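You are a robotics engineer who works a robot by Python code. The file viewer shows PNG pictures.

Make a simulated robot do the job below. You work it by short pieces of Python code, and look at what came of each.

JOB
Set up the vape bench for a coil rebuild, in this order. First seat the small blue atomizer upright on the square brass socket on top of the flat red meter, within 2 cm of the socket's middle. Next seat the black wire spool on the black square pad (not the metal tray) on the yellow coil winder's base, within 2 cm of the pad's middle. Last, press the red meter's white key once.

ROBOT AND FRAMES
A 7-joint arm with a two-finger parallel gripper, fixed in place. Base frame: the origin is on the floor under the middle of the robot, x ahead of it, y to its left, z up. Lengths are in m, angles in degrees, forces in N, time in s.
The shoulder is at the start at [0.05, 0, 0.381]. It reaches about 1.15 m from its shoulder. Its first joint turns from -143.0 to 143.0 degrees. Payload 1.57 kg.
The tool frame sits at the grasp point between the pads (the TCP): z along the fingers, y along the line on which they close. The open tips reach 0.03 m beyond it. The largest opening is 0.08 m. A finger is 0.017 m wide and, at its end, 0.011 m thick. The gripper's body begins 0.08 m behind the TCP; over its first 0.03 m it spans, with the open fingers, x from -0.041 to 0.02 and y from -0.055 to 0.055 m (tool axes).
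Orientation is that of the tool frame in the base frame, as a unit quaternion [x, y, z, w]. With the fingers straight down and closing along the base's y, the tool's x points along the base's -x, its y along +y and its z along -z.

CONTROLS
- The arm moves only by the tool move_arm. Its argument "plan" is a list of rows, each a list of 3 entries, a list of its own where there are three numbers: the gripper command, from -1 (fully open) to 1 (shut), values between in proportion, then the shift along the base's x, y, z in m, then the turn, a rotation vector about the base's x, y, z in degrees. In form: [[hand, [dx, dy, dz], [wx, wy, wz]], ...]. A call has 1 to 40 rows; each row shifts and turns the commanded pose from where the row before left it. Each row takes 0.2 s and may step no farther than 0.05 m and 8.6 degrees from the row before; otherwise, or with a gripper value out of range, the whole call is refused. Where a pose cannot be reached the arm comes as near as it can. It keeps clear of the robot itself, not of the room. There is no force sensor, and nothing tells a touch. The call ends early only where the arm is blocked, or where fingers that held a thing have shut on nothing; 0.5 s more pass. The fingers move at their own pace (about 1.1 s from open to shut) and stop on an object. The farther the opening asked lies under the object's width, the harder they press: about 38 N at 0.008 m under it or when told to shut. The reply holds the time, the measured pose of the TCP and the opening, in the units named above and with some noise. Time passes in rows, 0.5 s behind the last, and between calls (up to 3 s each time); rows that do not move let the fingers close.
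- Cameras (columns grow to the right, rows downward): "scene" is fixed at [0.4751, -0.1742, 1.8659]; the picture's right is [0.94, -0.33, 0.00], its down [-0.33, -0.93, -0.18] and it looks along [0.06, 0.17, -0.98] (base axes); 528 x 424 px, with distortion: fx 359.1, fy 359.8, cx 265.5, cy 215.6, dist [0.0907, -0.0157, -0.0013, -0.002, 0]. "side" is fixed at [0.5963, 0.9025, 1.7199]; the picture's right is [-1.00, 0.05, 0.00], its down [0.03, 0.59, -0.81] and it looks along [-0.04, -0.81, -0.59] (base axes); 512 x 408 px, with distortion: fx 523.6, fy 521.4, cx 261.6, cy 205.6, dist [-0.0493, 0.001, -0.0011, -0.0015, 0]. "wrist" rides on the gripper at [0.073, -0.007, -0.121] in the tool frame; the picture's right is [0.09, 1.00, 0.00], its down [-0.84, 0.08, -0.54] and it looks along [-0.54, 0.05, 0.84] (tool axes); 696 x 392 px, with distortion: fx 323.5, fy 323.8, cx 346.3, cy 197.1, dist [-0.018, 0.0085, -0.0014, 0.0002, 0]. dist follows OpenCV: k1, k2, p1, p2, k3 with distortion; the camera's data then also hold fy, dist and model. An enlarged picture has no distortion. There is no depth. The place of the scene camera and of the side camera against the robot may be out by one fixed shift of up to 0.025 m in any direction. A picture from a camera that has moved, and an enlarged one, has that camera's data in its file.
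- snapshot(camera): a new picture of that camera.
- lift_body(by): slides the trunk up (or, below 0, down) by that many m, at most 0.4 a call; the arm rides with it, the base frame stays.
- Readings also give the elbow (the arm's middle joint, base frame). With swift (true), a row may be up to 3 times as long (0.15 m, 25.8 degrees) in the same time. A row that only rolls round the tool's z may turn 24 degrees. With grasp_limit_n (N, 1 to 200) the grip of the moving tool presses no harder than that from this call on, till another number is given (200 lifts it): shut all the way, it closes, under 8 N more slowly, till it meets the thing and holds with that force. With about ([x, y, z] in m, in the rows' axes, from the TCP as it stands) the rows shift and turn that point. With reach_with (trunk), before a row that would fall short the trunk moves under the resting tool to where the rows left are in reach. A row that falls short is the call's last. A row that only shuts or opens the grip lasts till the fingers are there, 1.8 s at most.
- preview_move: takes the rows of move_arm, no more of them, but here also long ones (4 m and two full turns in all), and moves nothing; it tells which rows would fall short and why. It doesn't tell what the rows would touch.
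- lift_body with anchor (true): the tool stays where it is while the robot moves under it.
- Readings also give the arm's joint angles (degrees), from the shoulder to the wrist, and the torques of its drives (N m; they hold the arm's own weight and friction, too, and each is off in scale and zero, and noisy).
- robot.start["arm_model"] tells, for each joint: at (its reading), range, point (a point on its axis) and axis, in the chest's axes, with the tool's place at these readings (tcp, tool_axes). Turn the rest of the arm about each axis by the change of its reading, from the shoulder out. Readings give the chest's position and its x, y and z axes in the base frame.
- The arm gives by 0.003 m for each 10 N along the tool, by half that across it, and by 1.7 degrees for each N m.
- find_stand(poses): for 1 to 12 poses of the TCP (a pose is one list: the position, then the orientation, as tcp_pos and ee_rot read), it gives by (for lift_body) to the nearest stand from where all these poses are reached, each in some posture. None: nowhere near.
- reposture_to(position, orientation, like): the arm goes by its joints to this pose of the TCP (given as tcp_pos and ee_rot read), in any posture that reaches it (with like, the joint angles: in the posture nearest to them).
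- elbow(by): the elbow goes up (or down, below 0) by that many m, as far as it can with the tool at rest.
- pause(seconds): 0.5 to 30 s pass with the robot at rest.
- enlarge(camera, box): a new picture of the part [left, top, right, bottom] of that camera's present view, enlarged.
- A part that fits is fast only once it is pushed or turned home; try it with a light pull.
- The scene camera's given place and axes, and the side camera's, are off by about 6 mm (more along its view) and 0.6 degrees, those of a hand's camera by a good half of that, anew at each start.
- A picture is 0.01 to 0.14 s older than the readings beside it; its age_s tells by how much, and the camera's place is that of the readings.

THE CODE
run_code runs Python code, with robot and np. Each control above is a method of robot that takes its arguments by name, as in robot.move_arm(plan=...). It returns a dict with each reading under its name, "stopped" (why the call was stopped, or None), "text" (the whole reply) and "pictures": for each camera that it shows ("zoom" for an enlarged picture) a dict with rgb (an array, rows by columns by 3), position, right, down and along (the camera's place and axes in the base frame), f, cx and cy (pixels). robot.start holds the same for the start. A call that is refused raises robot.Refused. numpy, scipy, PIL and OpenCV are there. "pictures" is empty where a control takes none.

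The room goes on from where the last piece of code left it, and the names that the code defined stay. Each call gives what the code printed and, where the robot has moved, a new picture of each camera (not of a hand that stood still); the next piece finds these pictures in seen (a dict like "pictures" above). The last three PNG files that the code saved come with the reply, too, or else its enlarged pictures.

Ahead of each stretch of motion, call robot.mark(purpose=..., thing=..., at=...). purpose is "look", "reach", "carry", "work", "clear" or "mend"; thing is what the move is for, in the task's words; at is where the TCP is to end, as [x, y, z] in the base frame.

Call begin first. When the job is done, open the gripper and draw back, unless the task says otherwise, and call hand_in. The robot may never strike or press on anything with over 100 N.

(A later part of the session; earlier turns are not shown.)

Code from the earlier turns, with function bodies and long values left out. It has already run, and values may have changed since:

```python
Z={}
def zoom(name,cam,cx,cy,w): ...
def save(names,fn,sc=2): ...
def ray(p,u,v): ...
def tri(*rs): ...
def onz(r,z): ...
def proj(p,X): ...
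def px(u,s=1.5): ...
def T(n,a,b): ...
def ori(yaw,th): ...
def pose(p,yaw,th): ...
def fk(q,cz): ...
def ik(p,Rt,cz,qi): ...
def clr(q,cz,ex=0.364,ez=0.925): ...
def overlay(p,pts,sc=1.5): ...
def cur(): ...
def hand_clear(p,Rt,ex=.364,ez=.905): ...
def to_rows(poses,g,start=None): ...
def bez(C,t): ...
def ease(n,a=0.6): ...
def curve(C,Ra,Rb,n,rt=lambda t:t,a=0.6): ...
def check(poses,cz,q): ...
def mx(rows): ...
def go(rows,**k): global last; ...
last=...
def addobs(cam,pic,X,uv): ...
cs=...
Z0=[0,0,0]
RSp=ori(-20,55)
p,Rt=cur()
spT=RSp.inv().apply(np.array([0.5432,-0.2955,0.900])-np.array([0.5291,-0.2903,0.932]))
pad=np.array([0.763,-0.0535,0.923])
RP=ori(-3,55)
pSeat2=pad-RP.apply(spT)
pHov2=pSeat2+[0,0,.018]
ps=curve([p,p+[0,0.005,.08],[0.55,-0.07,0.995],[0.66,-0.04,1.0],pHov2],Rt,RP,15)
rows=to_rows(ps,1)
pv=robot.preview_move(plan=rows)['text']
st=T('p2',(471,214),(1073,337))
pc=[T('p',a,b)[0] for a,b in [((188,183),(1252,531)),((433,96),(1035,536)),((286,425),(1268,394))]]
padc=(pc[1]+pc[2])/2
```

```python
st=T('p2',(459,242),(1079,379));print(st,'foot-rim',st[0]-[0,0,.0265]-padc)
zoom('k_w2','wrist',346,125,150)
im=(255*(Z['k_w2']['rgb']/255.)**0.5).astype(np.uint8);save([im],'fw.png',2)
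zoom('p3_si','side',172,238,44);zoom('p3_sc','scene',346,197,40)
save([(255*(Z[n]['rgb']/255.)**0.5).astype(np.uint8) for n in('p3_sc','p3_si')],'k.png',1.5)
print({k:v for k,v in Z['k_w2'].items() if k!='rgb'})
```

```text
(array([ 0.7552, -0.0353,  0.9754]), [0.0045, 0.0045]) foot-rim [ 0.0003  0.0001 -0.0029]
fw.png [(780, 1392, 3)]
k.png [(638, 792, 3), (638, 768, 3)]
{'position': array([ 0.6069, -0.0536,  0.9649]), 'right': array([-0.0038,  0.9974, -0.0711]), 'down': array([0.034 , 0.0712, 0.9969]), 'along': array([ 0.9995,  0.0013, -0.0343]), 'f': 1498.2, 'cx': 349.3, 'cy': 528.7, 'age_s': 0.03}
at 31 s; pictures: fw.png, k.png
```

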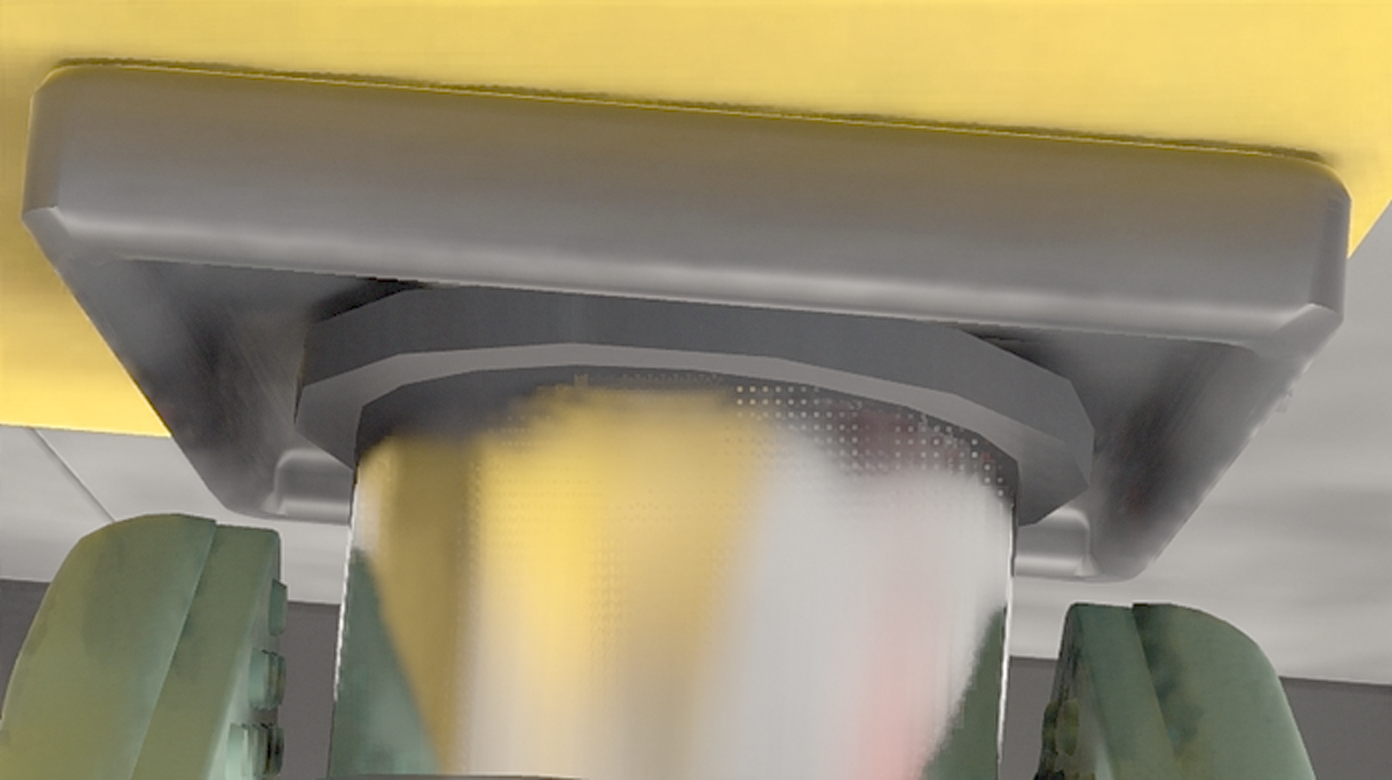

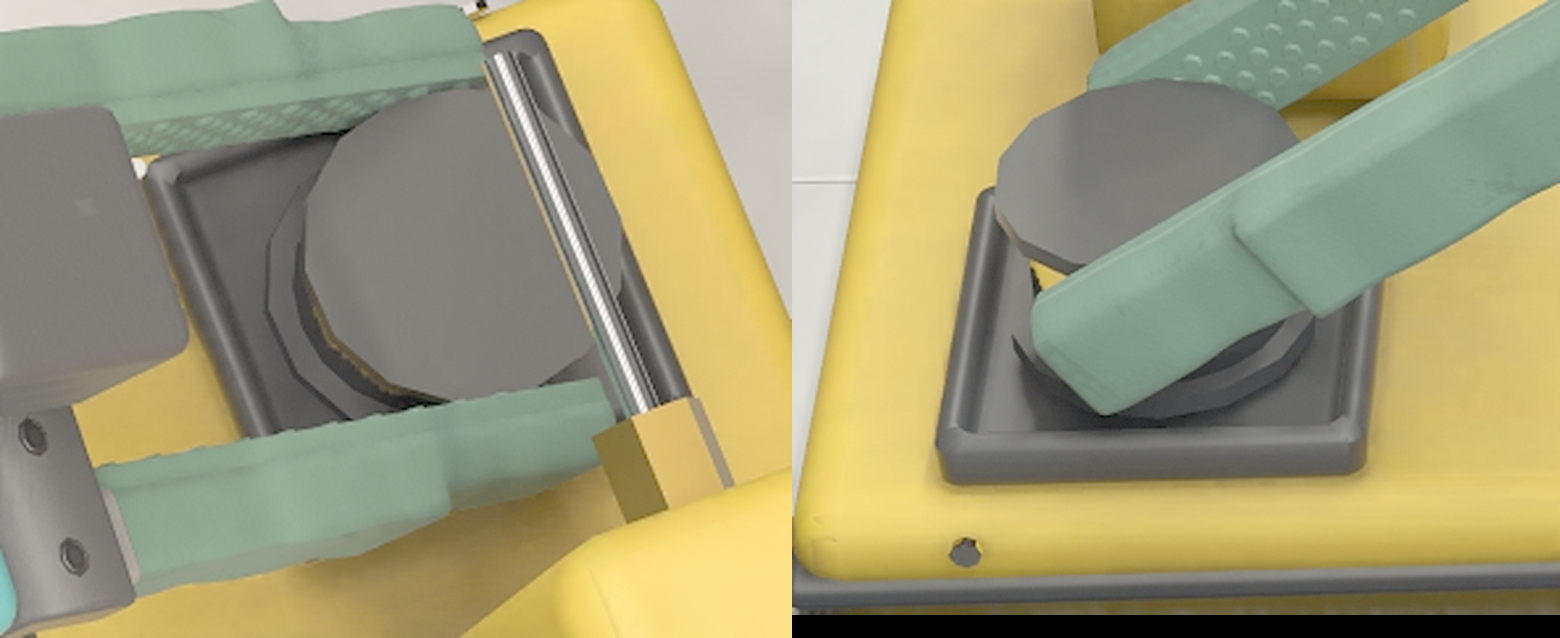

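```python
p,Rt=cur();ax=RP.apply([0,0,-1]);p=p+[0,0,-.0008]
p1=p+ax*0.045
rowsA=[[1,[0,0,-.0008],Z0],[-0.4,Z0,Z0]]+to_rows([(p+ax*d,Rt) for d in(0.008,0.023,0.045)],-0.4,(p,Rt))
key=np.array([0.7005,0.1755,0.949]);RK=ori(10,44);edge=np.array([.0075,0,.03])
pK=key-RK.apply(edge);pKh=pK+[0,0,.014]
ps=curve([p1,p1+[-.035,.012,.025],pKh+[0,-.05,.018],pKh],Rt,RK,9,a=0.55)
rowsB=to_rows(ps,[-0.3,0.05,0.4,0.75,1,1,1,1,1],(p1,Rt));print(mx(rowsB))
print(np.array([a+b.apply(edge) for a,b in ps]))
q=check(ps,.574,np.array(last['joint angles']))
pv=robot.preview_move(plan=rowsA+rowsB)['text'];print(pv)
if 'every row' in pv:
    robot.mark(purpose='clear',thing='black wire spool',at=[float(v) for v in p1])
    go(rowsA)
    if last['stopped'] is None:
        robot.mark(purpose='reach',thing="red meter's white key",at=[float(v) for v in pKh])
        go(rowsB)
    zoom('p2_sc','scene',344,200,70); zoom('p2_si','side',182,222,90);save(['p2_sc','p2_si'],'p.png',1.5)
    zoom('k3_sc','scene',300,115,60); zoom('k3_si','side',190,300,80);save(['k3_sc','k3_si'],'k.png',1.5)
    zoom('k_w','wrist',346,130,200);save(['k_w'],'fw.png',2)
```

```text
(np.float64(0.03327998133389906), np.float64(2.4173503401144516))
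[[ 0.7215 -0.0427  0.9662]
 [ 0.713  -0.021   0.972 ]
 [ 0.7075  0.0077  0.9755]
 [ 0.7041  0.0403  0.977 ]
 [ 0.7022  0.0741  0.9767]
 [ 0.7013  0.1067  0.9749]
 [ 0.7009  0.136   0.9717]
 [ 0.7007  0.1597  0.9675]
 [ 0.7005  0.1755  0.963 ]]
[ 0.701 -0.042  0.99 ] [ 4.  5.  0. 14.  2. 19. -3.] 0.0 arm 0.175 hand 0.06
[ 0.693 -0.021  0.996] [ 2.  5.  0. 13.  1. 20. -2.] 0.0 arm 0.183 hand 0.066
[0.688 0.007 1.   ] [-1.  5.  0. 13.  0. 21. -0.] 0.0 arm 0.19 hand 0.069
[0.686 0.04  1.002] [-4.  5. -0. 12. -1. 22.  1.] 0.0 arm 0.196 hand 0.071
[0.685 0.073 1.002] [-7.  6. -0. 11. -2. 24.  3.] 0.0 arm 0.199 hand 0.07
[0.684 0.105 1.001] [-10.   7.  -0.   9.  -3.  25.   4.] 0.0 arm 0.192 hand 0.069
[0.685 0.134 0.998] [-13.   7.  -1.   8.  -3.  26.   5.] 0.0 arm 0.18 hand 0.066
[0.685 0.157 0.994] [-15.   8.  -1.   7.  -4.  27.   6.] 0.0 arm 0.17 hand 0.061
[0.685 0.173 0.99 ] [-16.   9.  -1.   7.  -4.  28.   6.] 0.0 arm 0.163 hand 0.057
every row is in reach
clock: 33.3
tcp_pos: [0.7109, -0.0527, 0.984]
ee_rot: [0.022, 0.886, -0.01, 0.463]
grip_width: 0.0559
joint angles: [11.8, 4.9, -3.1, 13.9, 11.9, 18.2, -5.9]
joint torques: [0.23, -19.97, 0.9, -2.87, -0.08, -0.92, 0.06]
elbow: [0.2662, -0.0126, 1.0815]
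joints allow a turn about the tool's z of: [180.0, -180.0]
trunk travel left (down, up): [-0.208, 0.002]
chest position: [0.0005, 0.0015, 0.5736]
chest axes: [[1.0, 0.0, -0.0013], [0.0, 1.0, -0.0008], [0.0013, 0.0008, 1.0]]
stopped None
clock: 35.5
tcp_pos: [0.6845, 0.1701, 0.9901]
ee_rot: [-0.081, 0.924, 0.031, 0.372]
grip_width: 0.0161
joint angles: [4.2, 8.4, -8.9, 5.6, 15.8, 28.6, 5.6]
joint torques: [-0.61, -20.34, 4.14, 3.18, -0.32, -2.18, 0.1]
elbow: [0.3011, 0.0786, 1.0688]
joints allow a turn about the tool's z of: [160.0, -190.0]
trunk travel left (down, up): [-0.208, 0.002]
chest position: [0.0002, 0.0, 0.5736]
chest axes: [[1.0, 0.0, -0.0014], [0.0, 1.0, -0.0017], [0.0014, 0.0017, 1.0]]
stopped None
p.png [(638, 792, 3), (638, 768, 3)]
k.png [(638, 792, 3), (638, 768, 3)]
fw.png [(780, 1392, 3)]
at 36 s; pictures: scene, wrist, side, p.png, k.png, fw.png
```

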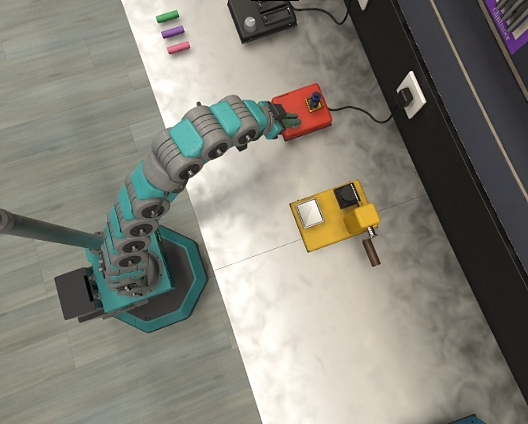

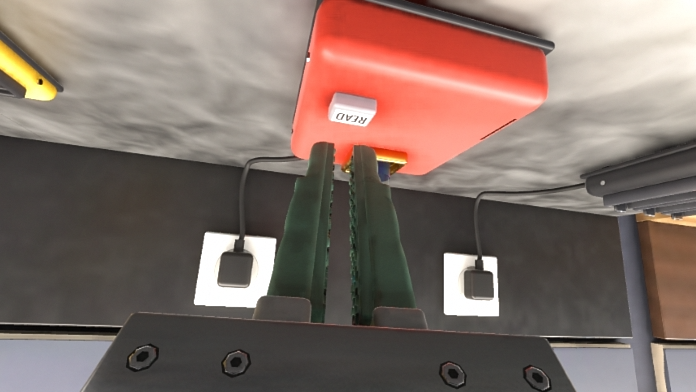

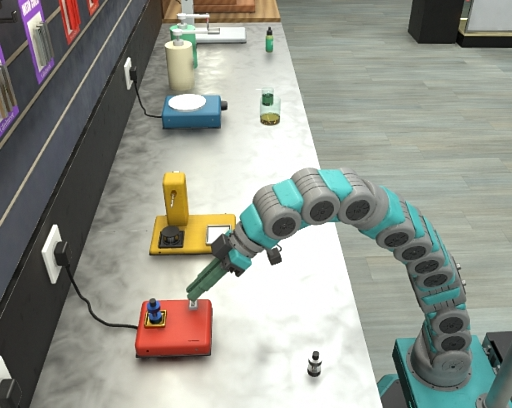

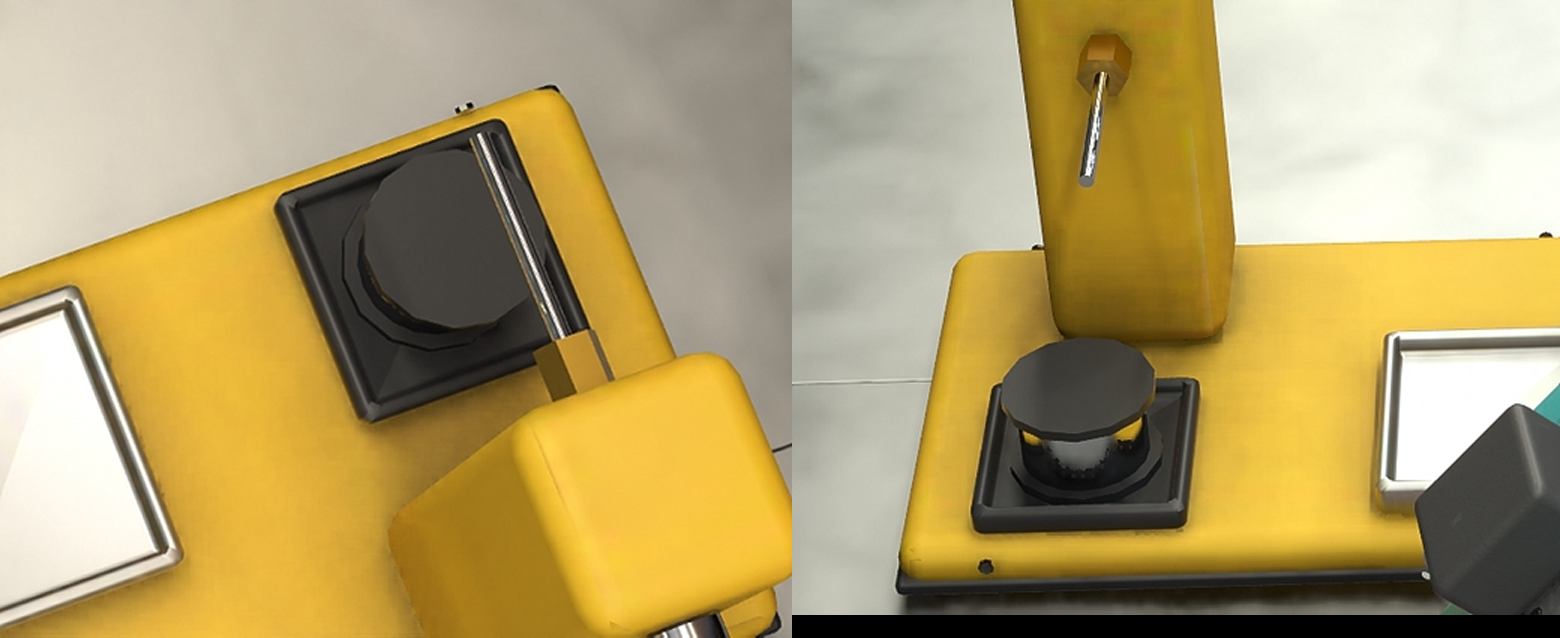

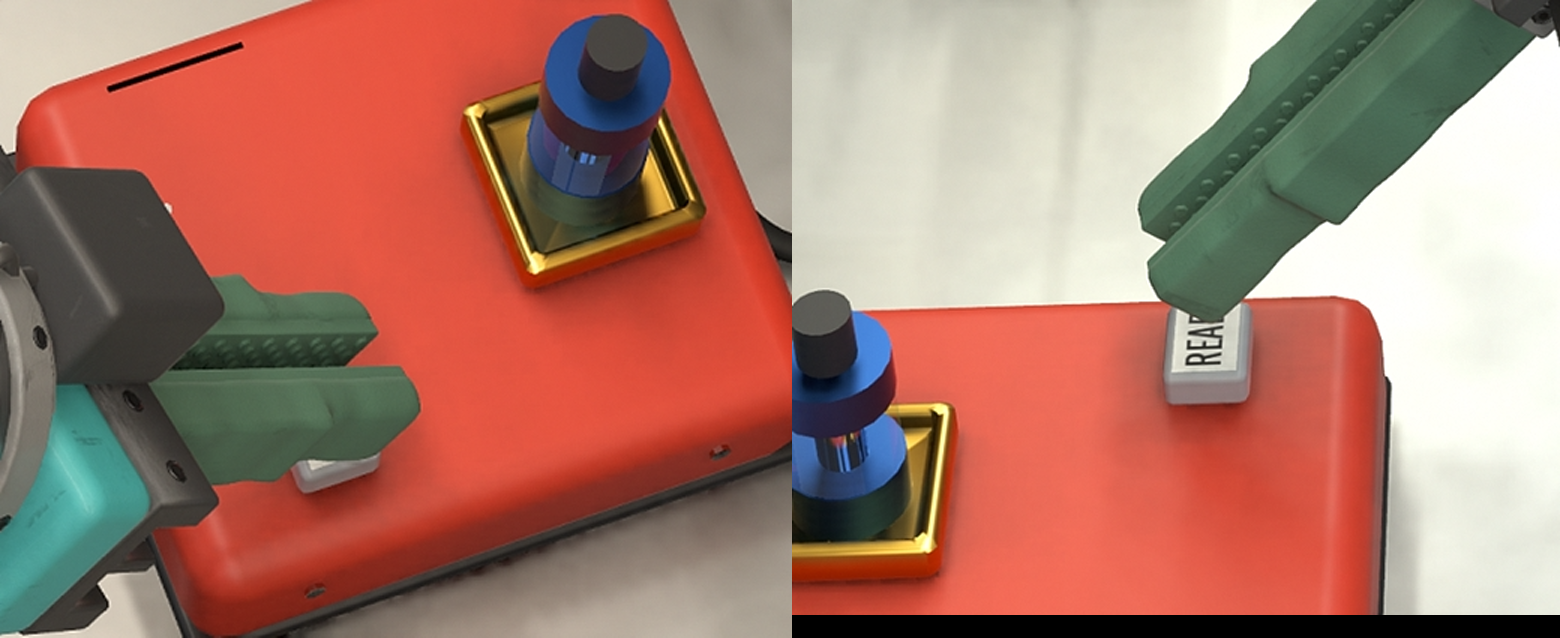

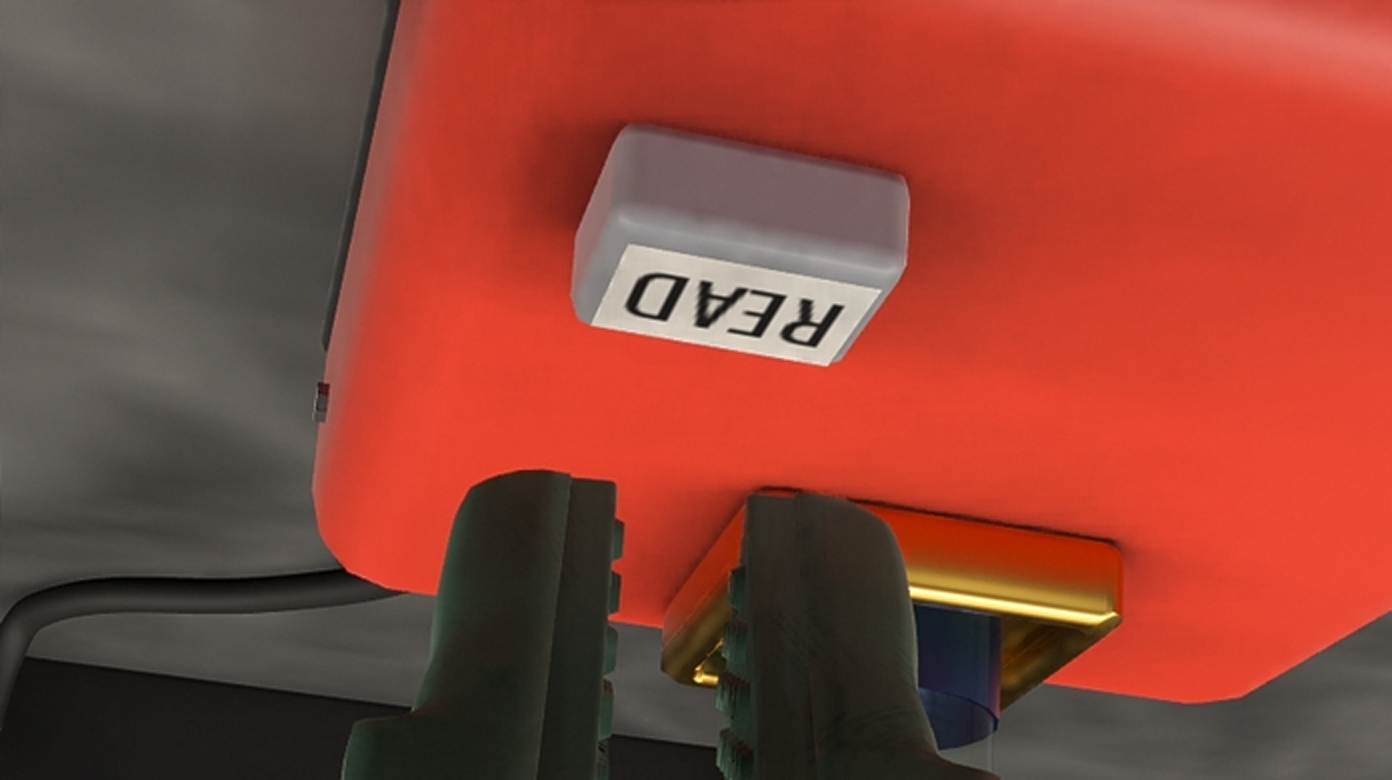

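```python
p,Rt=cur()
a=T('k3',(377,333),(1150,262));b=T('k3',(402,368),(1142,224));print(a,b)
low=(a[0]+b[0])/2+Rt.apply([.015,0,0]);print('edge->key',np.array([0.6907,0.1905,0.9726])-low)
w=Z['k_w'];o,d=ray(w,px(682,2),px(488,2));ot=Rt.inv().apply(o-p);dt=Rt.inv().apply(d);E=o+d*(.03-ot[2])/dt[2];print('edge',E)
o,d=ray(w,px(733,2),px(308,2));n=np.array([np.cos(.17),np.sin(.17),0]);K=o+d*((E-o)@n)/(d@n);print('wrist edge->key',K-E)
print('spool',T('p2',(455,239),(1079,386))[0]-padc)
r=robot.snapshot(camera='wrist')
zoom('k_w','wrist',346,130,200);save(['k_w'],'fw.png',2)
```

```text
(array([0.7002, 0.1936, 0.9979]), [0.0045, 0.0045]) (array([0.7021, 0.1845, 0.9994]), [0.0047, 0.0047])
edge->key [ 0.0002  0.0033 -0.0157]
edge [0.6994 0.1707 0.9627]
wrist edge->key [-0.0005  0.0028 -0.0145]
spool [0.0003 0.0013 0.0221]
fw.png [(780, 1392, 3)]
at 36 s; pictures: fw.png
```

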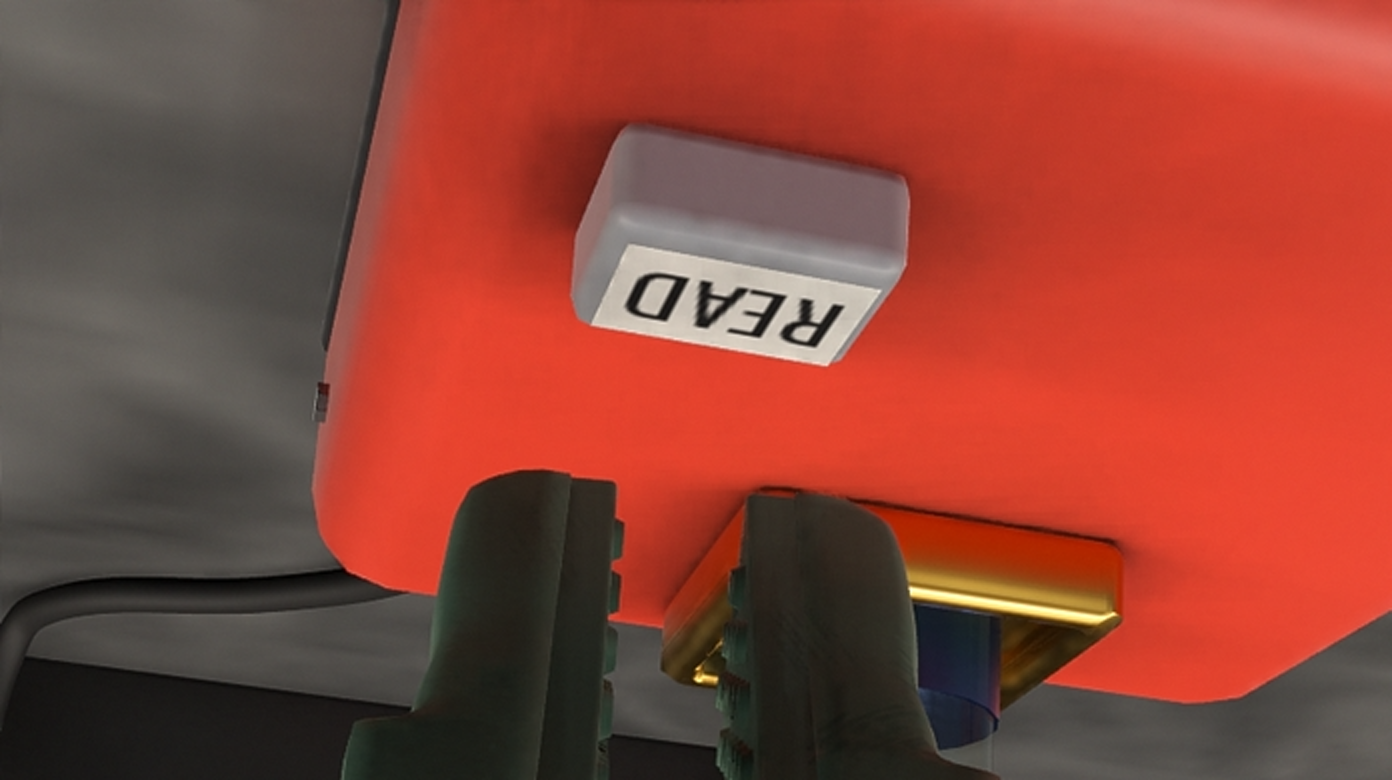

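```python
p,Rt=cur()
robot.mark(purpose='work',thing="red meter's white key",at=[float(v) for v in p+[0,.003,-.0203]])
go([[1,[0,.002,-.004],Z0],[1,[0,.001,-.006],Z0],[1,[0,0,-.0045],Z0],[1,[0,0,-.0035],Z0],[1,[0,0,-.0023],Z0]])
zoom('k3_sc','scene',300,115,60); zoom('k3_si','side',190,300,80);save(['k3_sc','k3_si'],'k.png',1.5)
zoom('k_w','wrist',346,130,200);save(['k_w'],'fw.png',2)
```

```text
clock: 37.3
tcp_pos: [0.6857, 0.1753, 0.9707]
ee_rot: [-0.082, 0.923, 0.034, 0.374]
grip_width: 0.0
joint angles: [3.3, 7.4, -9.2, 8.0, 16.8, 26.3, 4.6]
joint torques: [-1.35, -5.91, 1.06, 4.31, 0.18, 4.86, 0.01]
elbow: [0.2912, 0.0872, 1.0672]
joints allow a turn about the tool's z of: [160.0, -170.0]
trunk travel left (down, up): [-0.208, 0.002]
chest position: [0.0001, -0.0002, 0.5738]
chest axes: [[1.0, -0.0001, -0.0012], [0.0001, 1.0, -0.0014], [0.0012, 0.0014, 1.0]]
stopped None
k.png [(638, 792, 3), (638, 768, 3)]
fw.png [(780, 1392, 3)]
at 37 s; pictures: scene, wrist, side, k.png, fw.png
```

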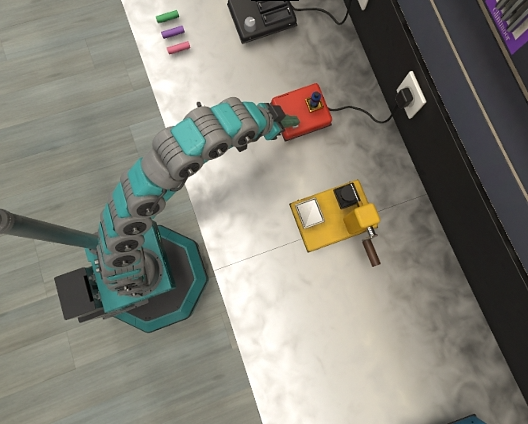

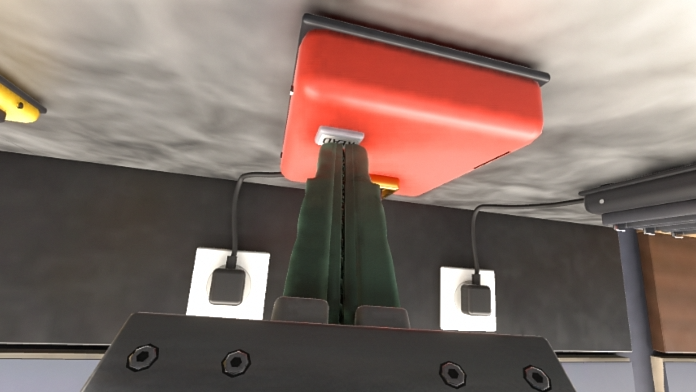

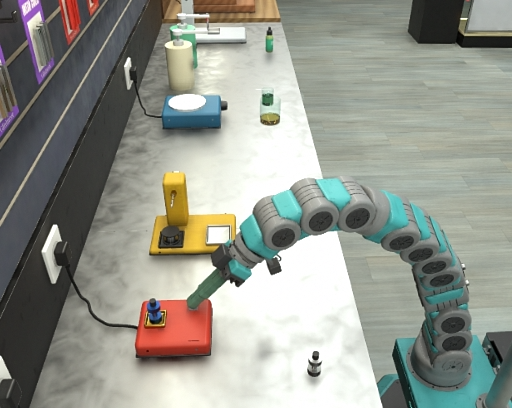

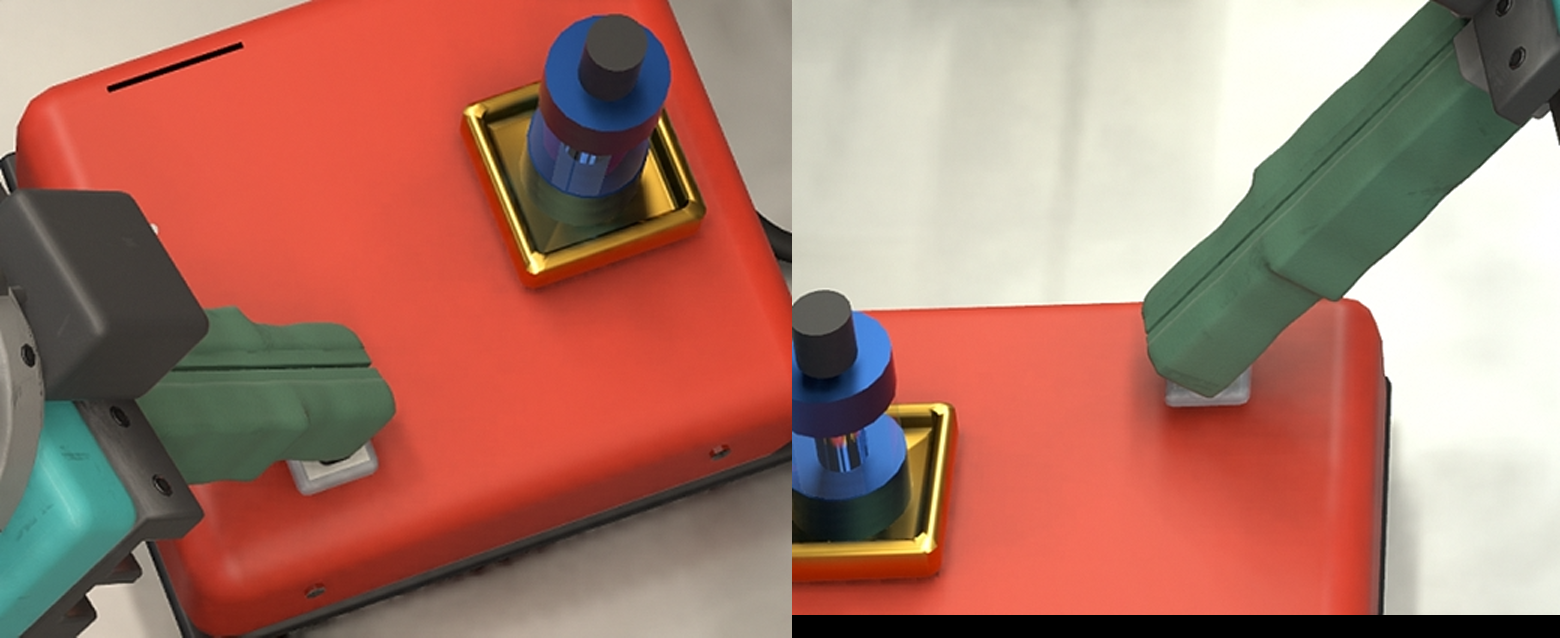

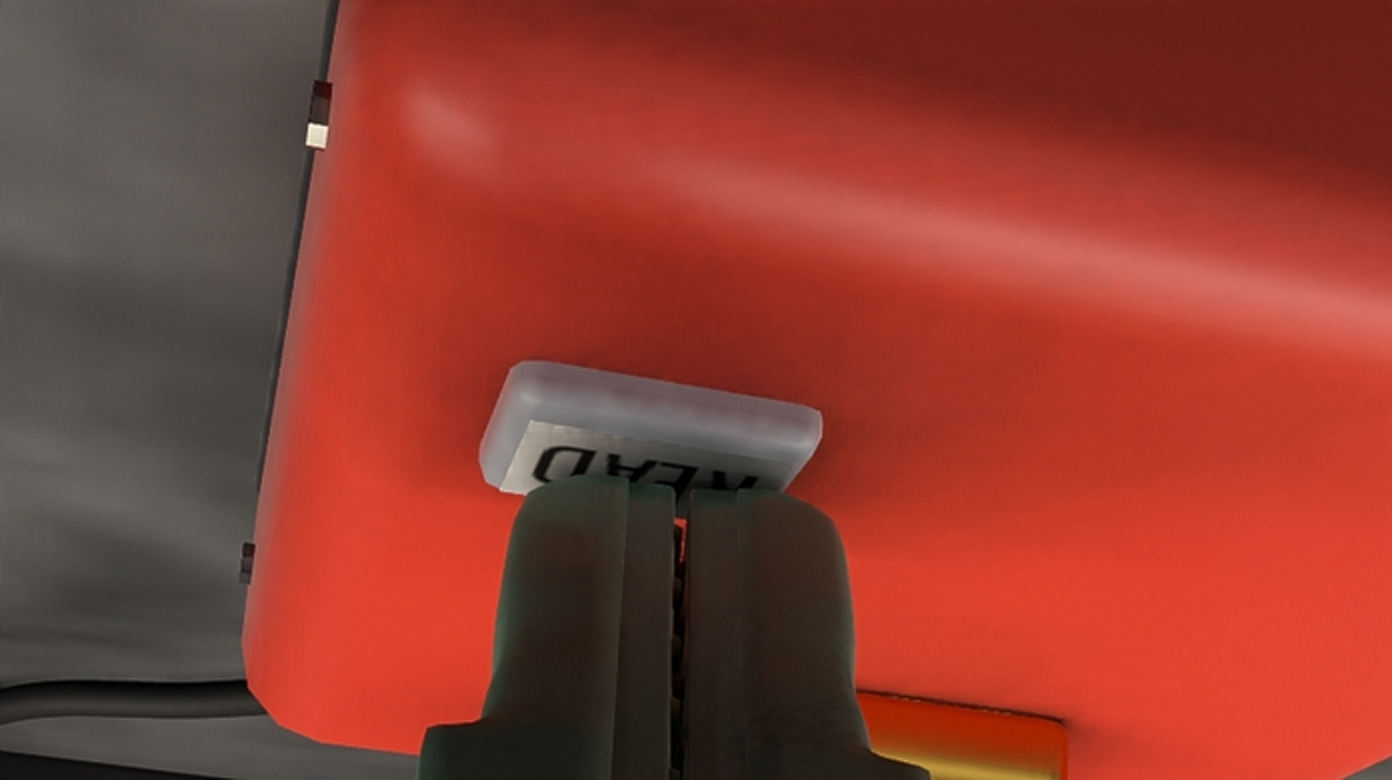

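```python
p,Rt=cur()
rows=[[1,[0,0,.008],Z0],[1,[-.004,-.001,.014],Z0],[0.3,[-.016,-.003,.014],Z0],[-0.4,[-.028,-.005,.012],Z0],[-1,[-.03,-.005,.008],Z0],[-1,[-.022,-.004,.005],Z0],[-1,[-.01,-.002,.002],Z0]]
pv=robot.preview_move(plan=rows)['text'];print(pv)
robot.mark(purpose='clear',thing="red meter's white key",at=[float(v) for v in p+np.sum([r[1] for r in rows],0)])
go(rows)
zoom('m2_sc','scene',302,111,86); zoom('m2_si','side',174,326,90);save(['m2_sc','m2_si'],'m.png',1.5)
zoom('w2_sc','scene',336,218,110); zoom('w2_si','side',192,214,120);save(['w2_sc','w2_si'],'w.png',1.5)
```

```text
every row is in reach
clock: 39.2
tcp_pos: [0.5745, 0.1555, 1.0312]
ee_rot: [-0.084, 0.924, 0.033, 0.371]
grip_width: 0.0803
joint angles: [1.7, 2.5, -7.5, 10.2, 17.5, 28.7, 2.1]
joint torques: [0.49, -14.02, 3.22, -1.85, -0.31, -0.99, 0.06]
elbow: [0.191, 0.0761, 1.1105]
joints allow a turn about the tool's z of: [170.0, -180.0]
trunk travel left (down, up): [-0.208, 0.002]
chest position: [-0.0002, -0.0001, 0.5736]
chest axes: [[1.0, 0.0, -0.0008], [0.0, 1.0, -0.0016], [0.0008, 0.0016, 1.0]]
stopped None
m.png [(638, 792, 3), (638, 768, 3)]
w.png [(638, 792, 3), (638, 768, 3)]
at 39 s; pictures: scene, wrist, side, m.png, w.png
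```

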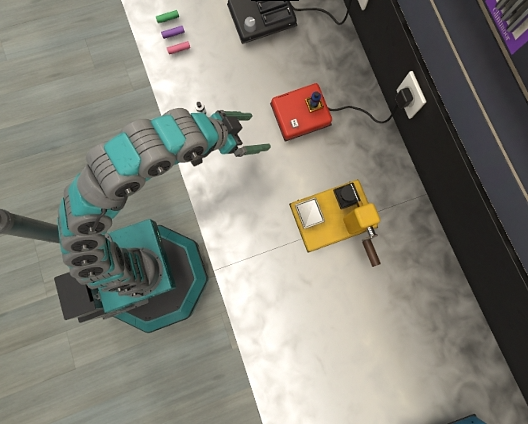

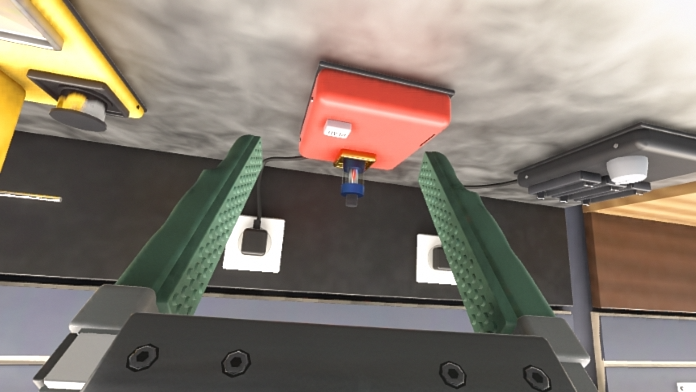

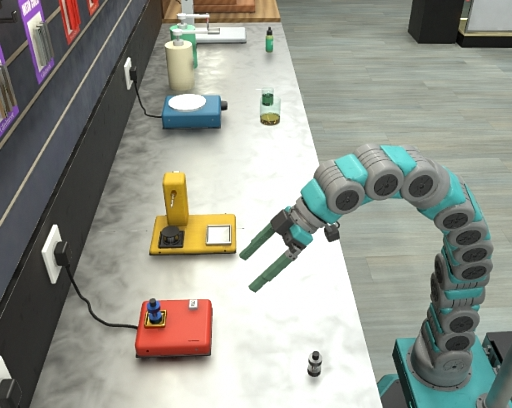

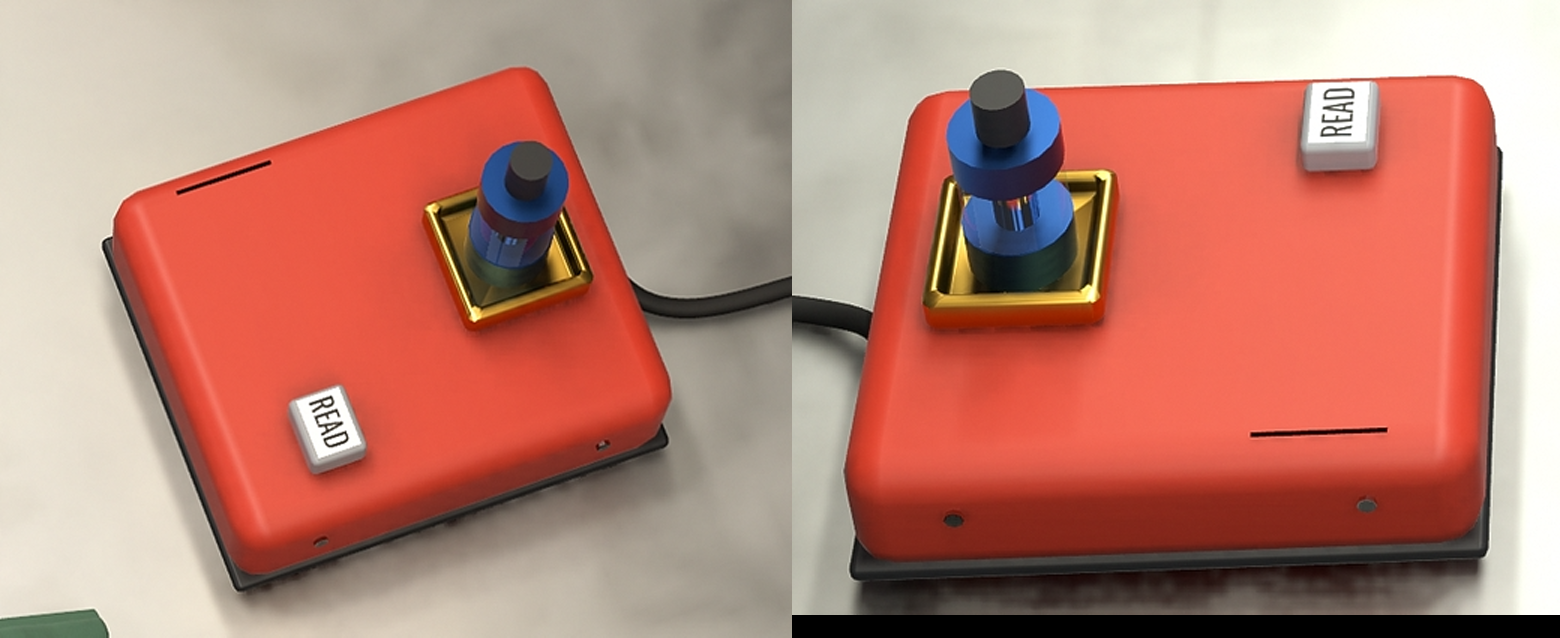

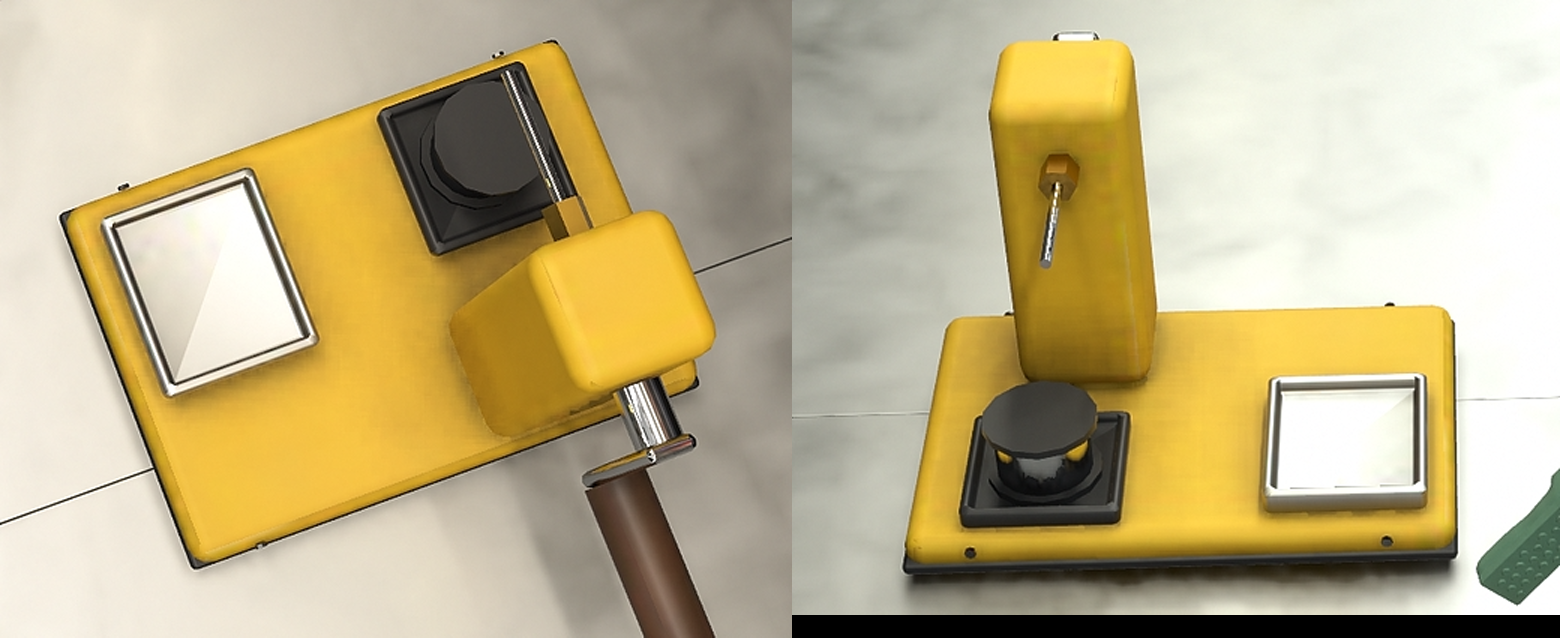

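```python
print('atomizer',T('m2',(530,161),(998,91))[0]-[0,0,.0507]-np.mean(cs,0))
print('spool',T('w2',(492,138),(1039,418))[0]-[0,0,.0265]-padc)
```

```text
atomizer [-0.0003  0.0004 -0.0045]
spool [ 0.0004  0.0013 -0.0047]
at 39 s; pictures: none, as the robot has not moved
```

Request:
hand_in()

```text
Handed in.
```

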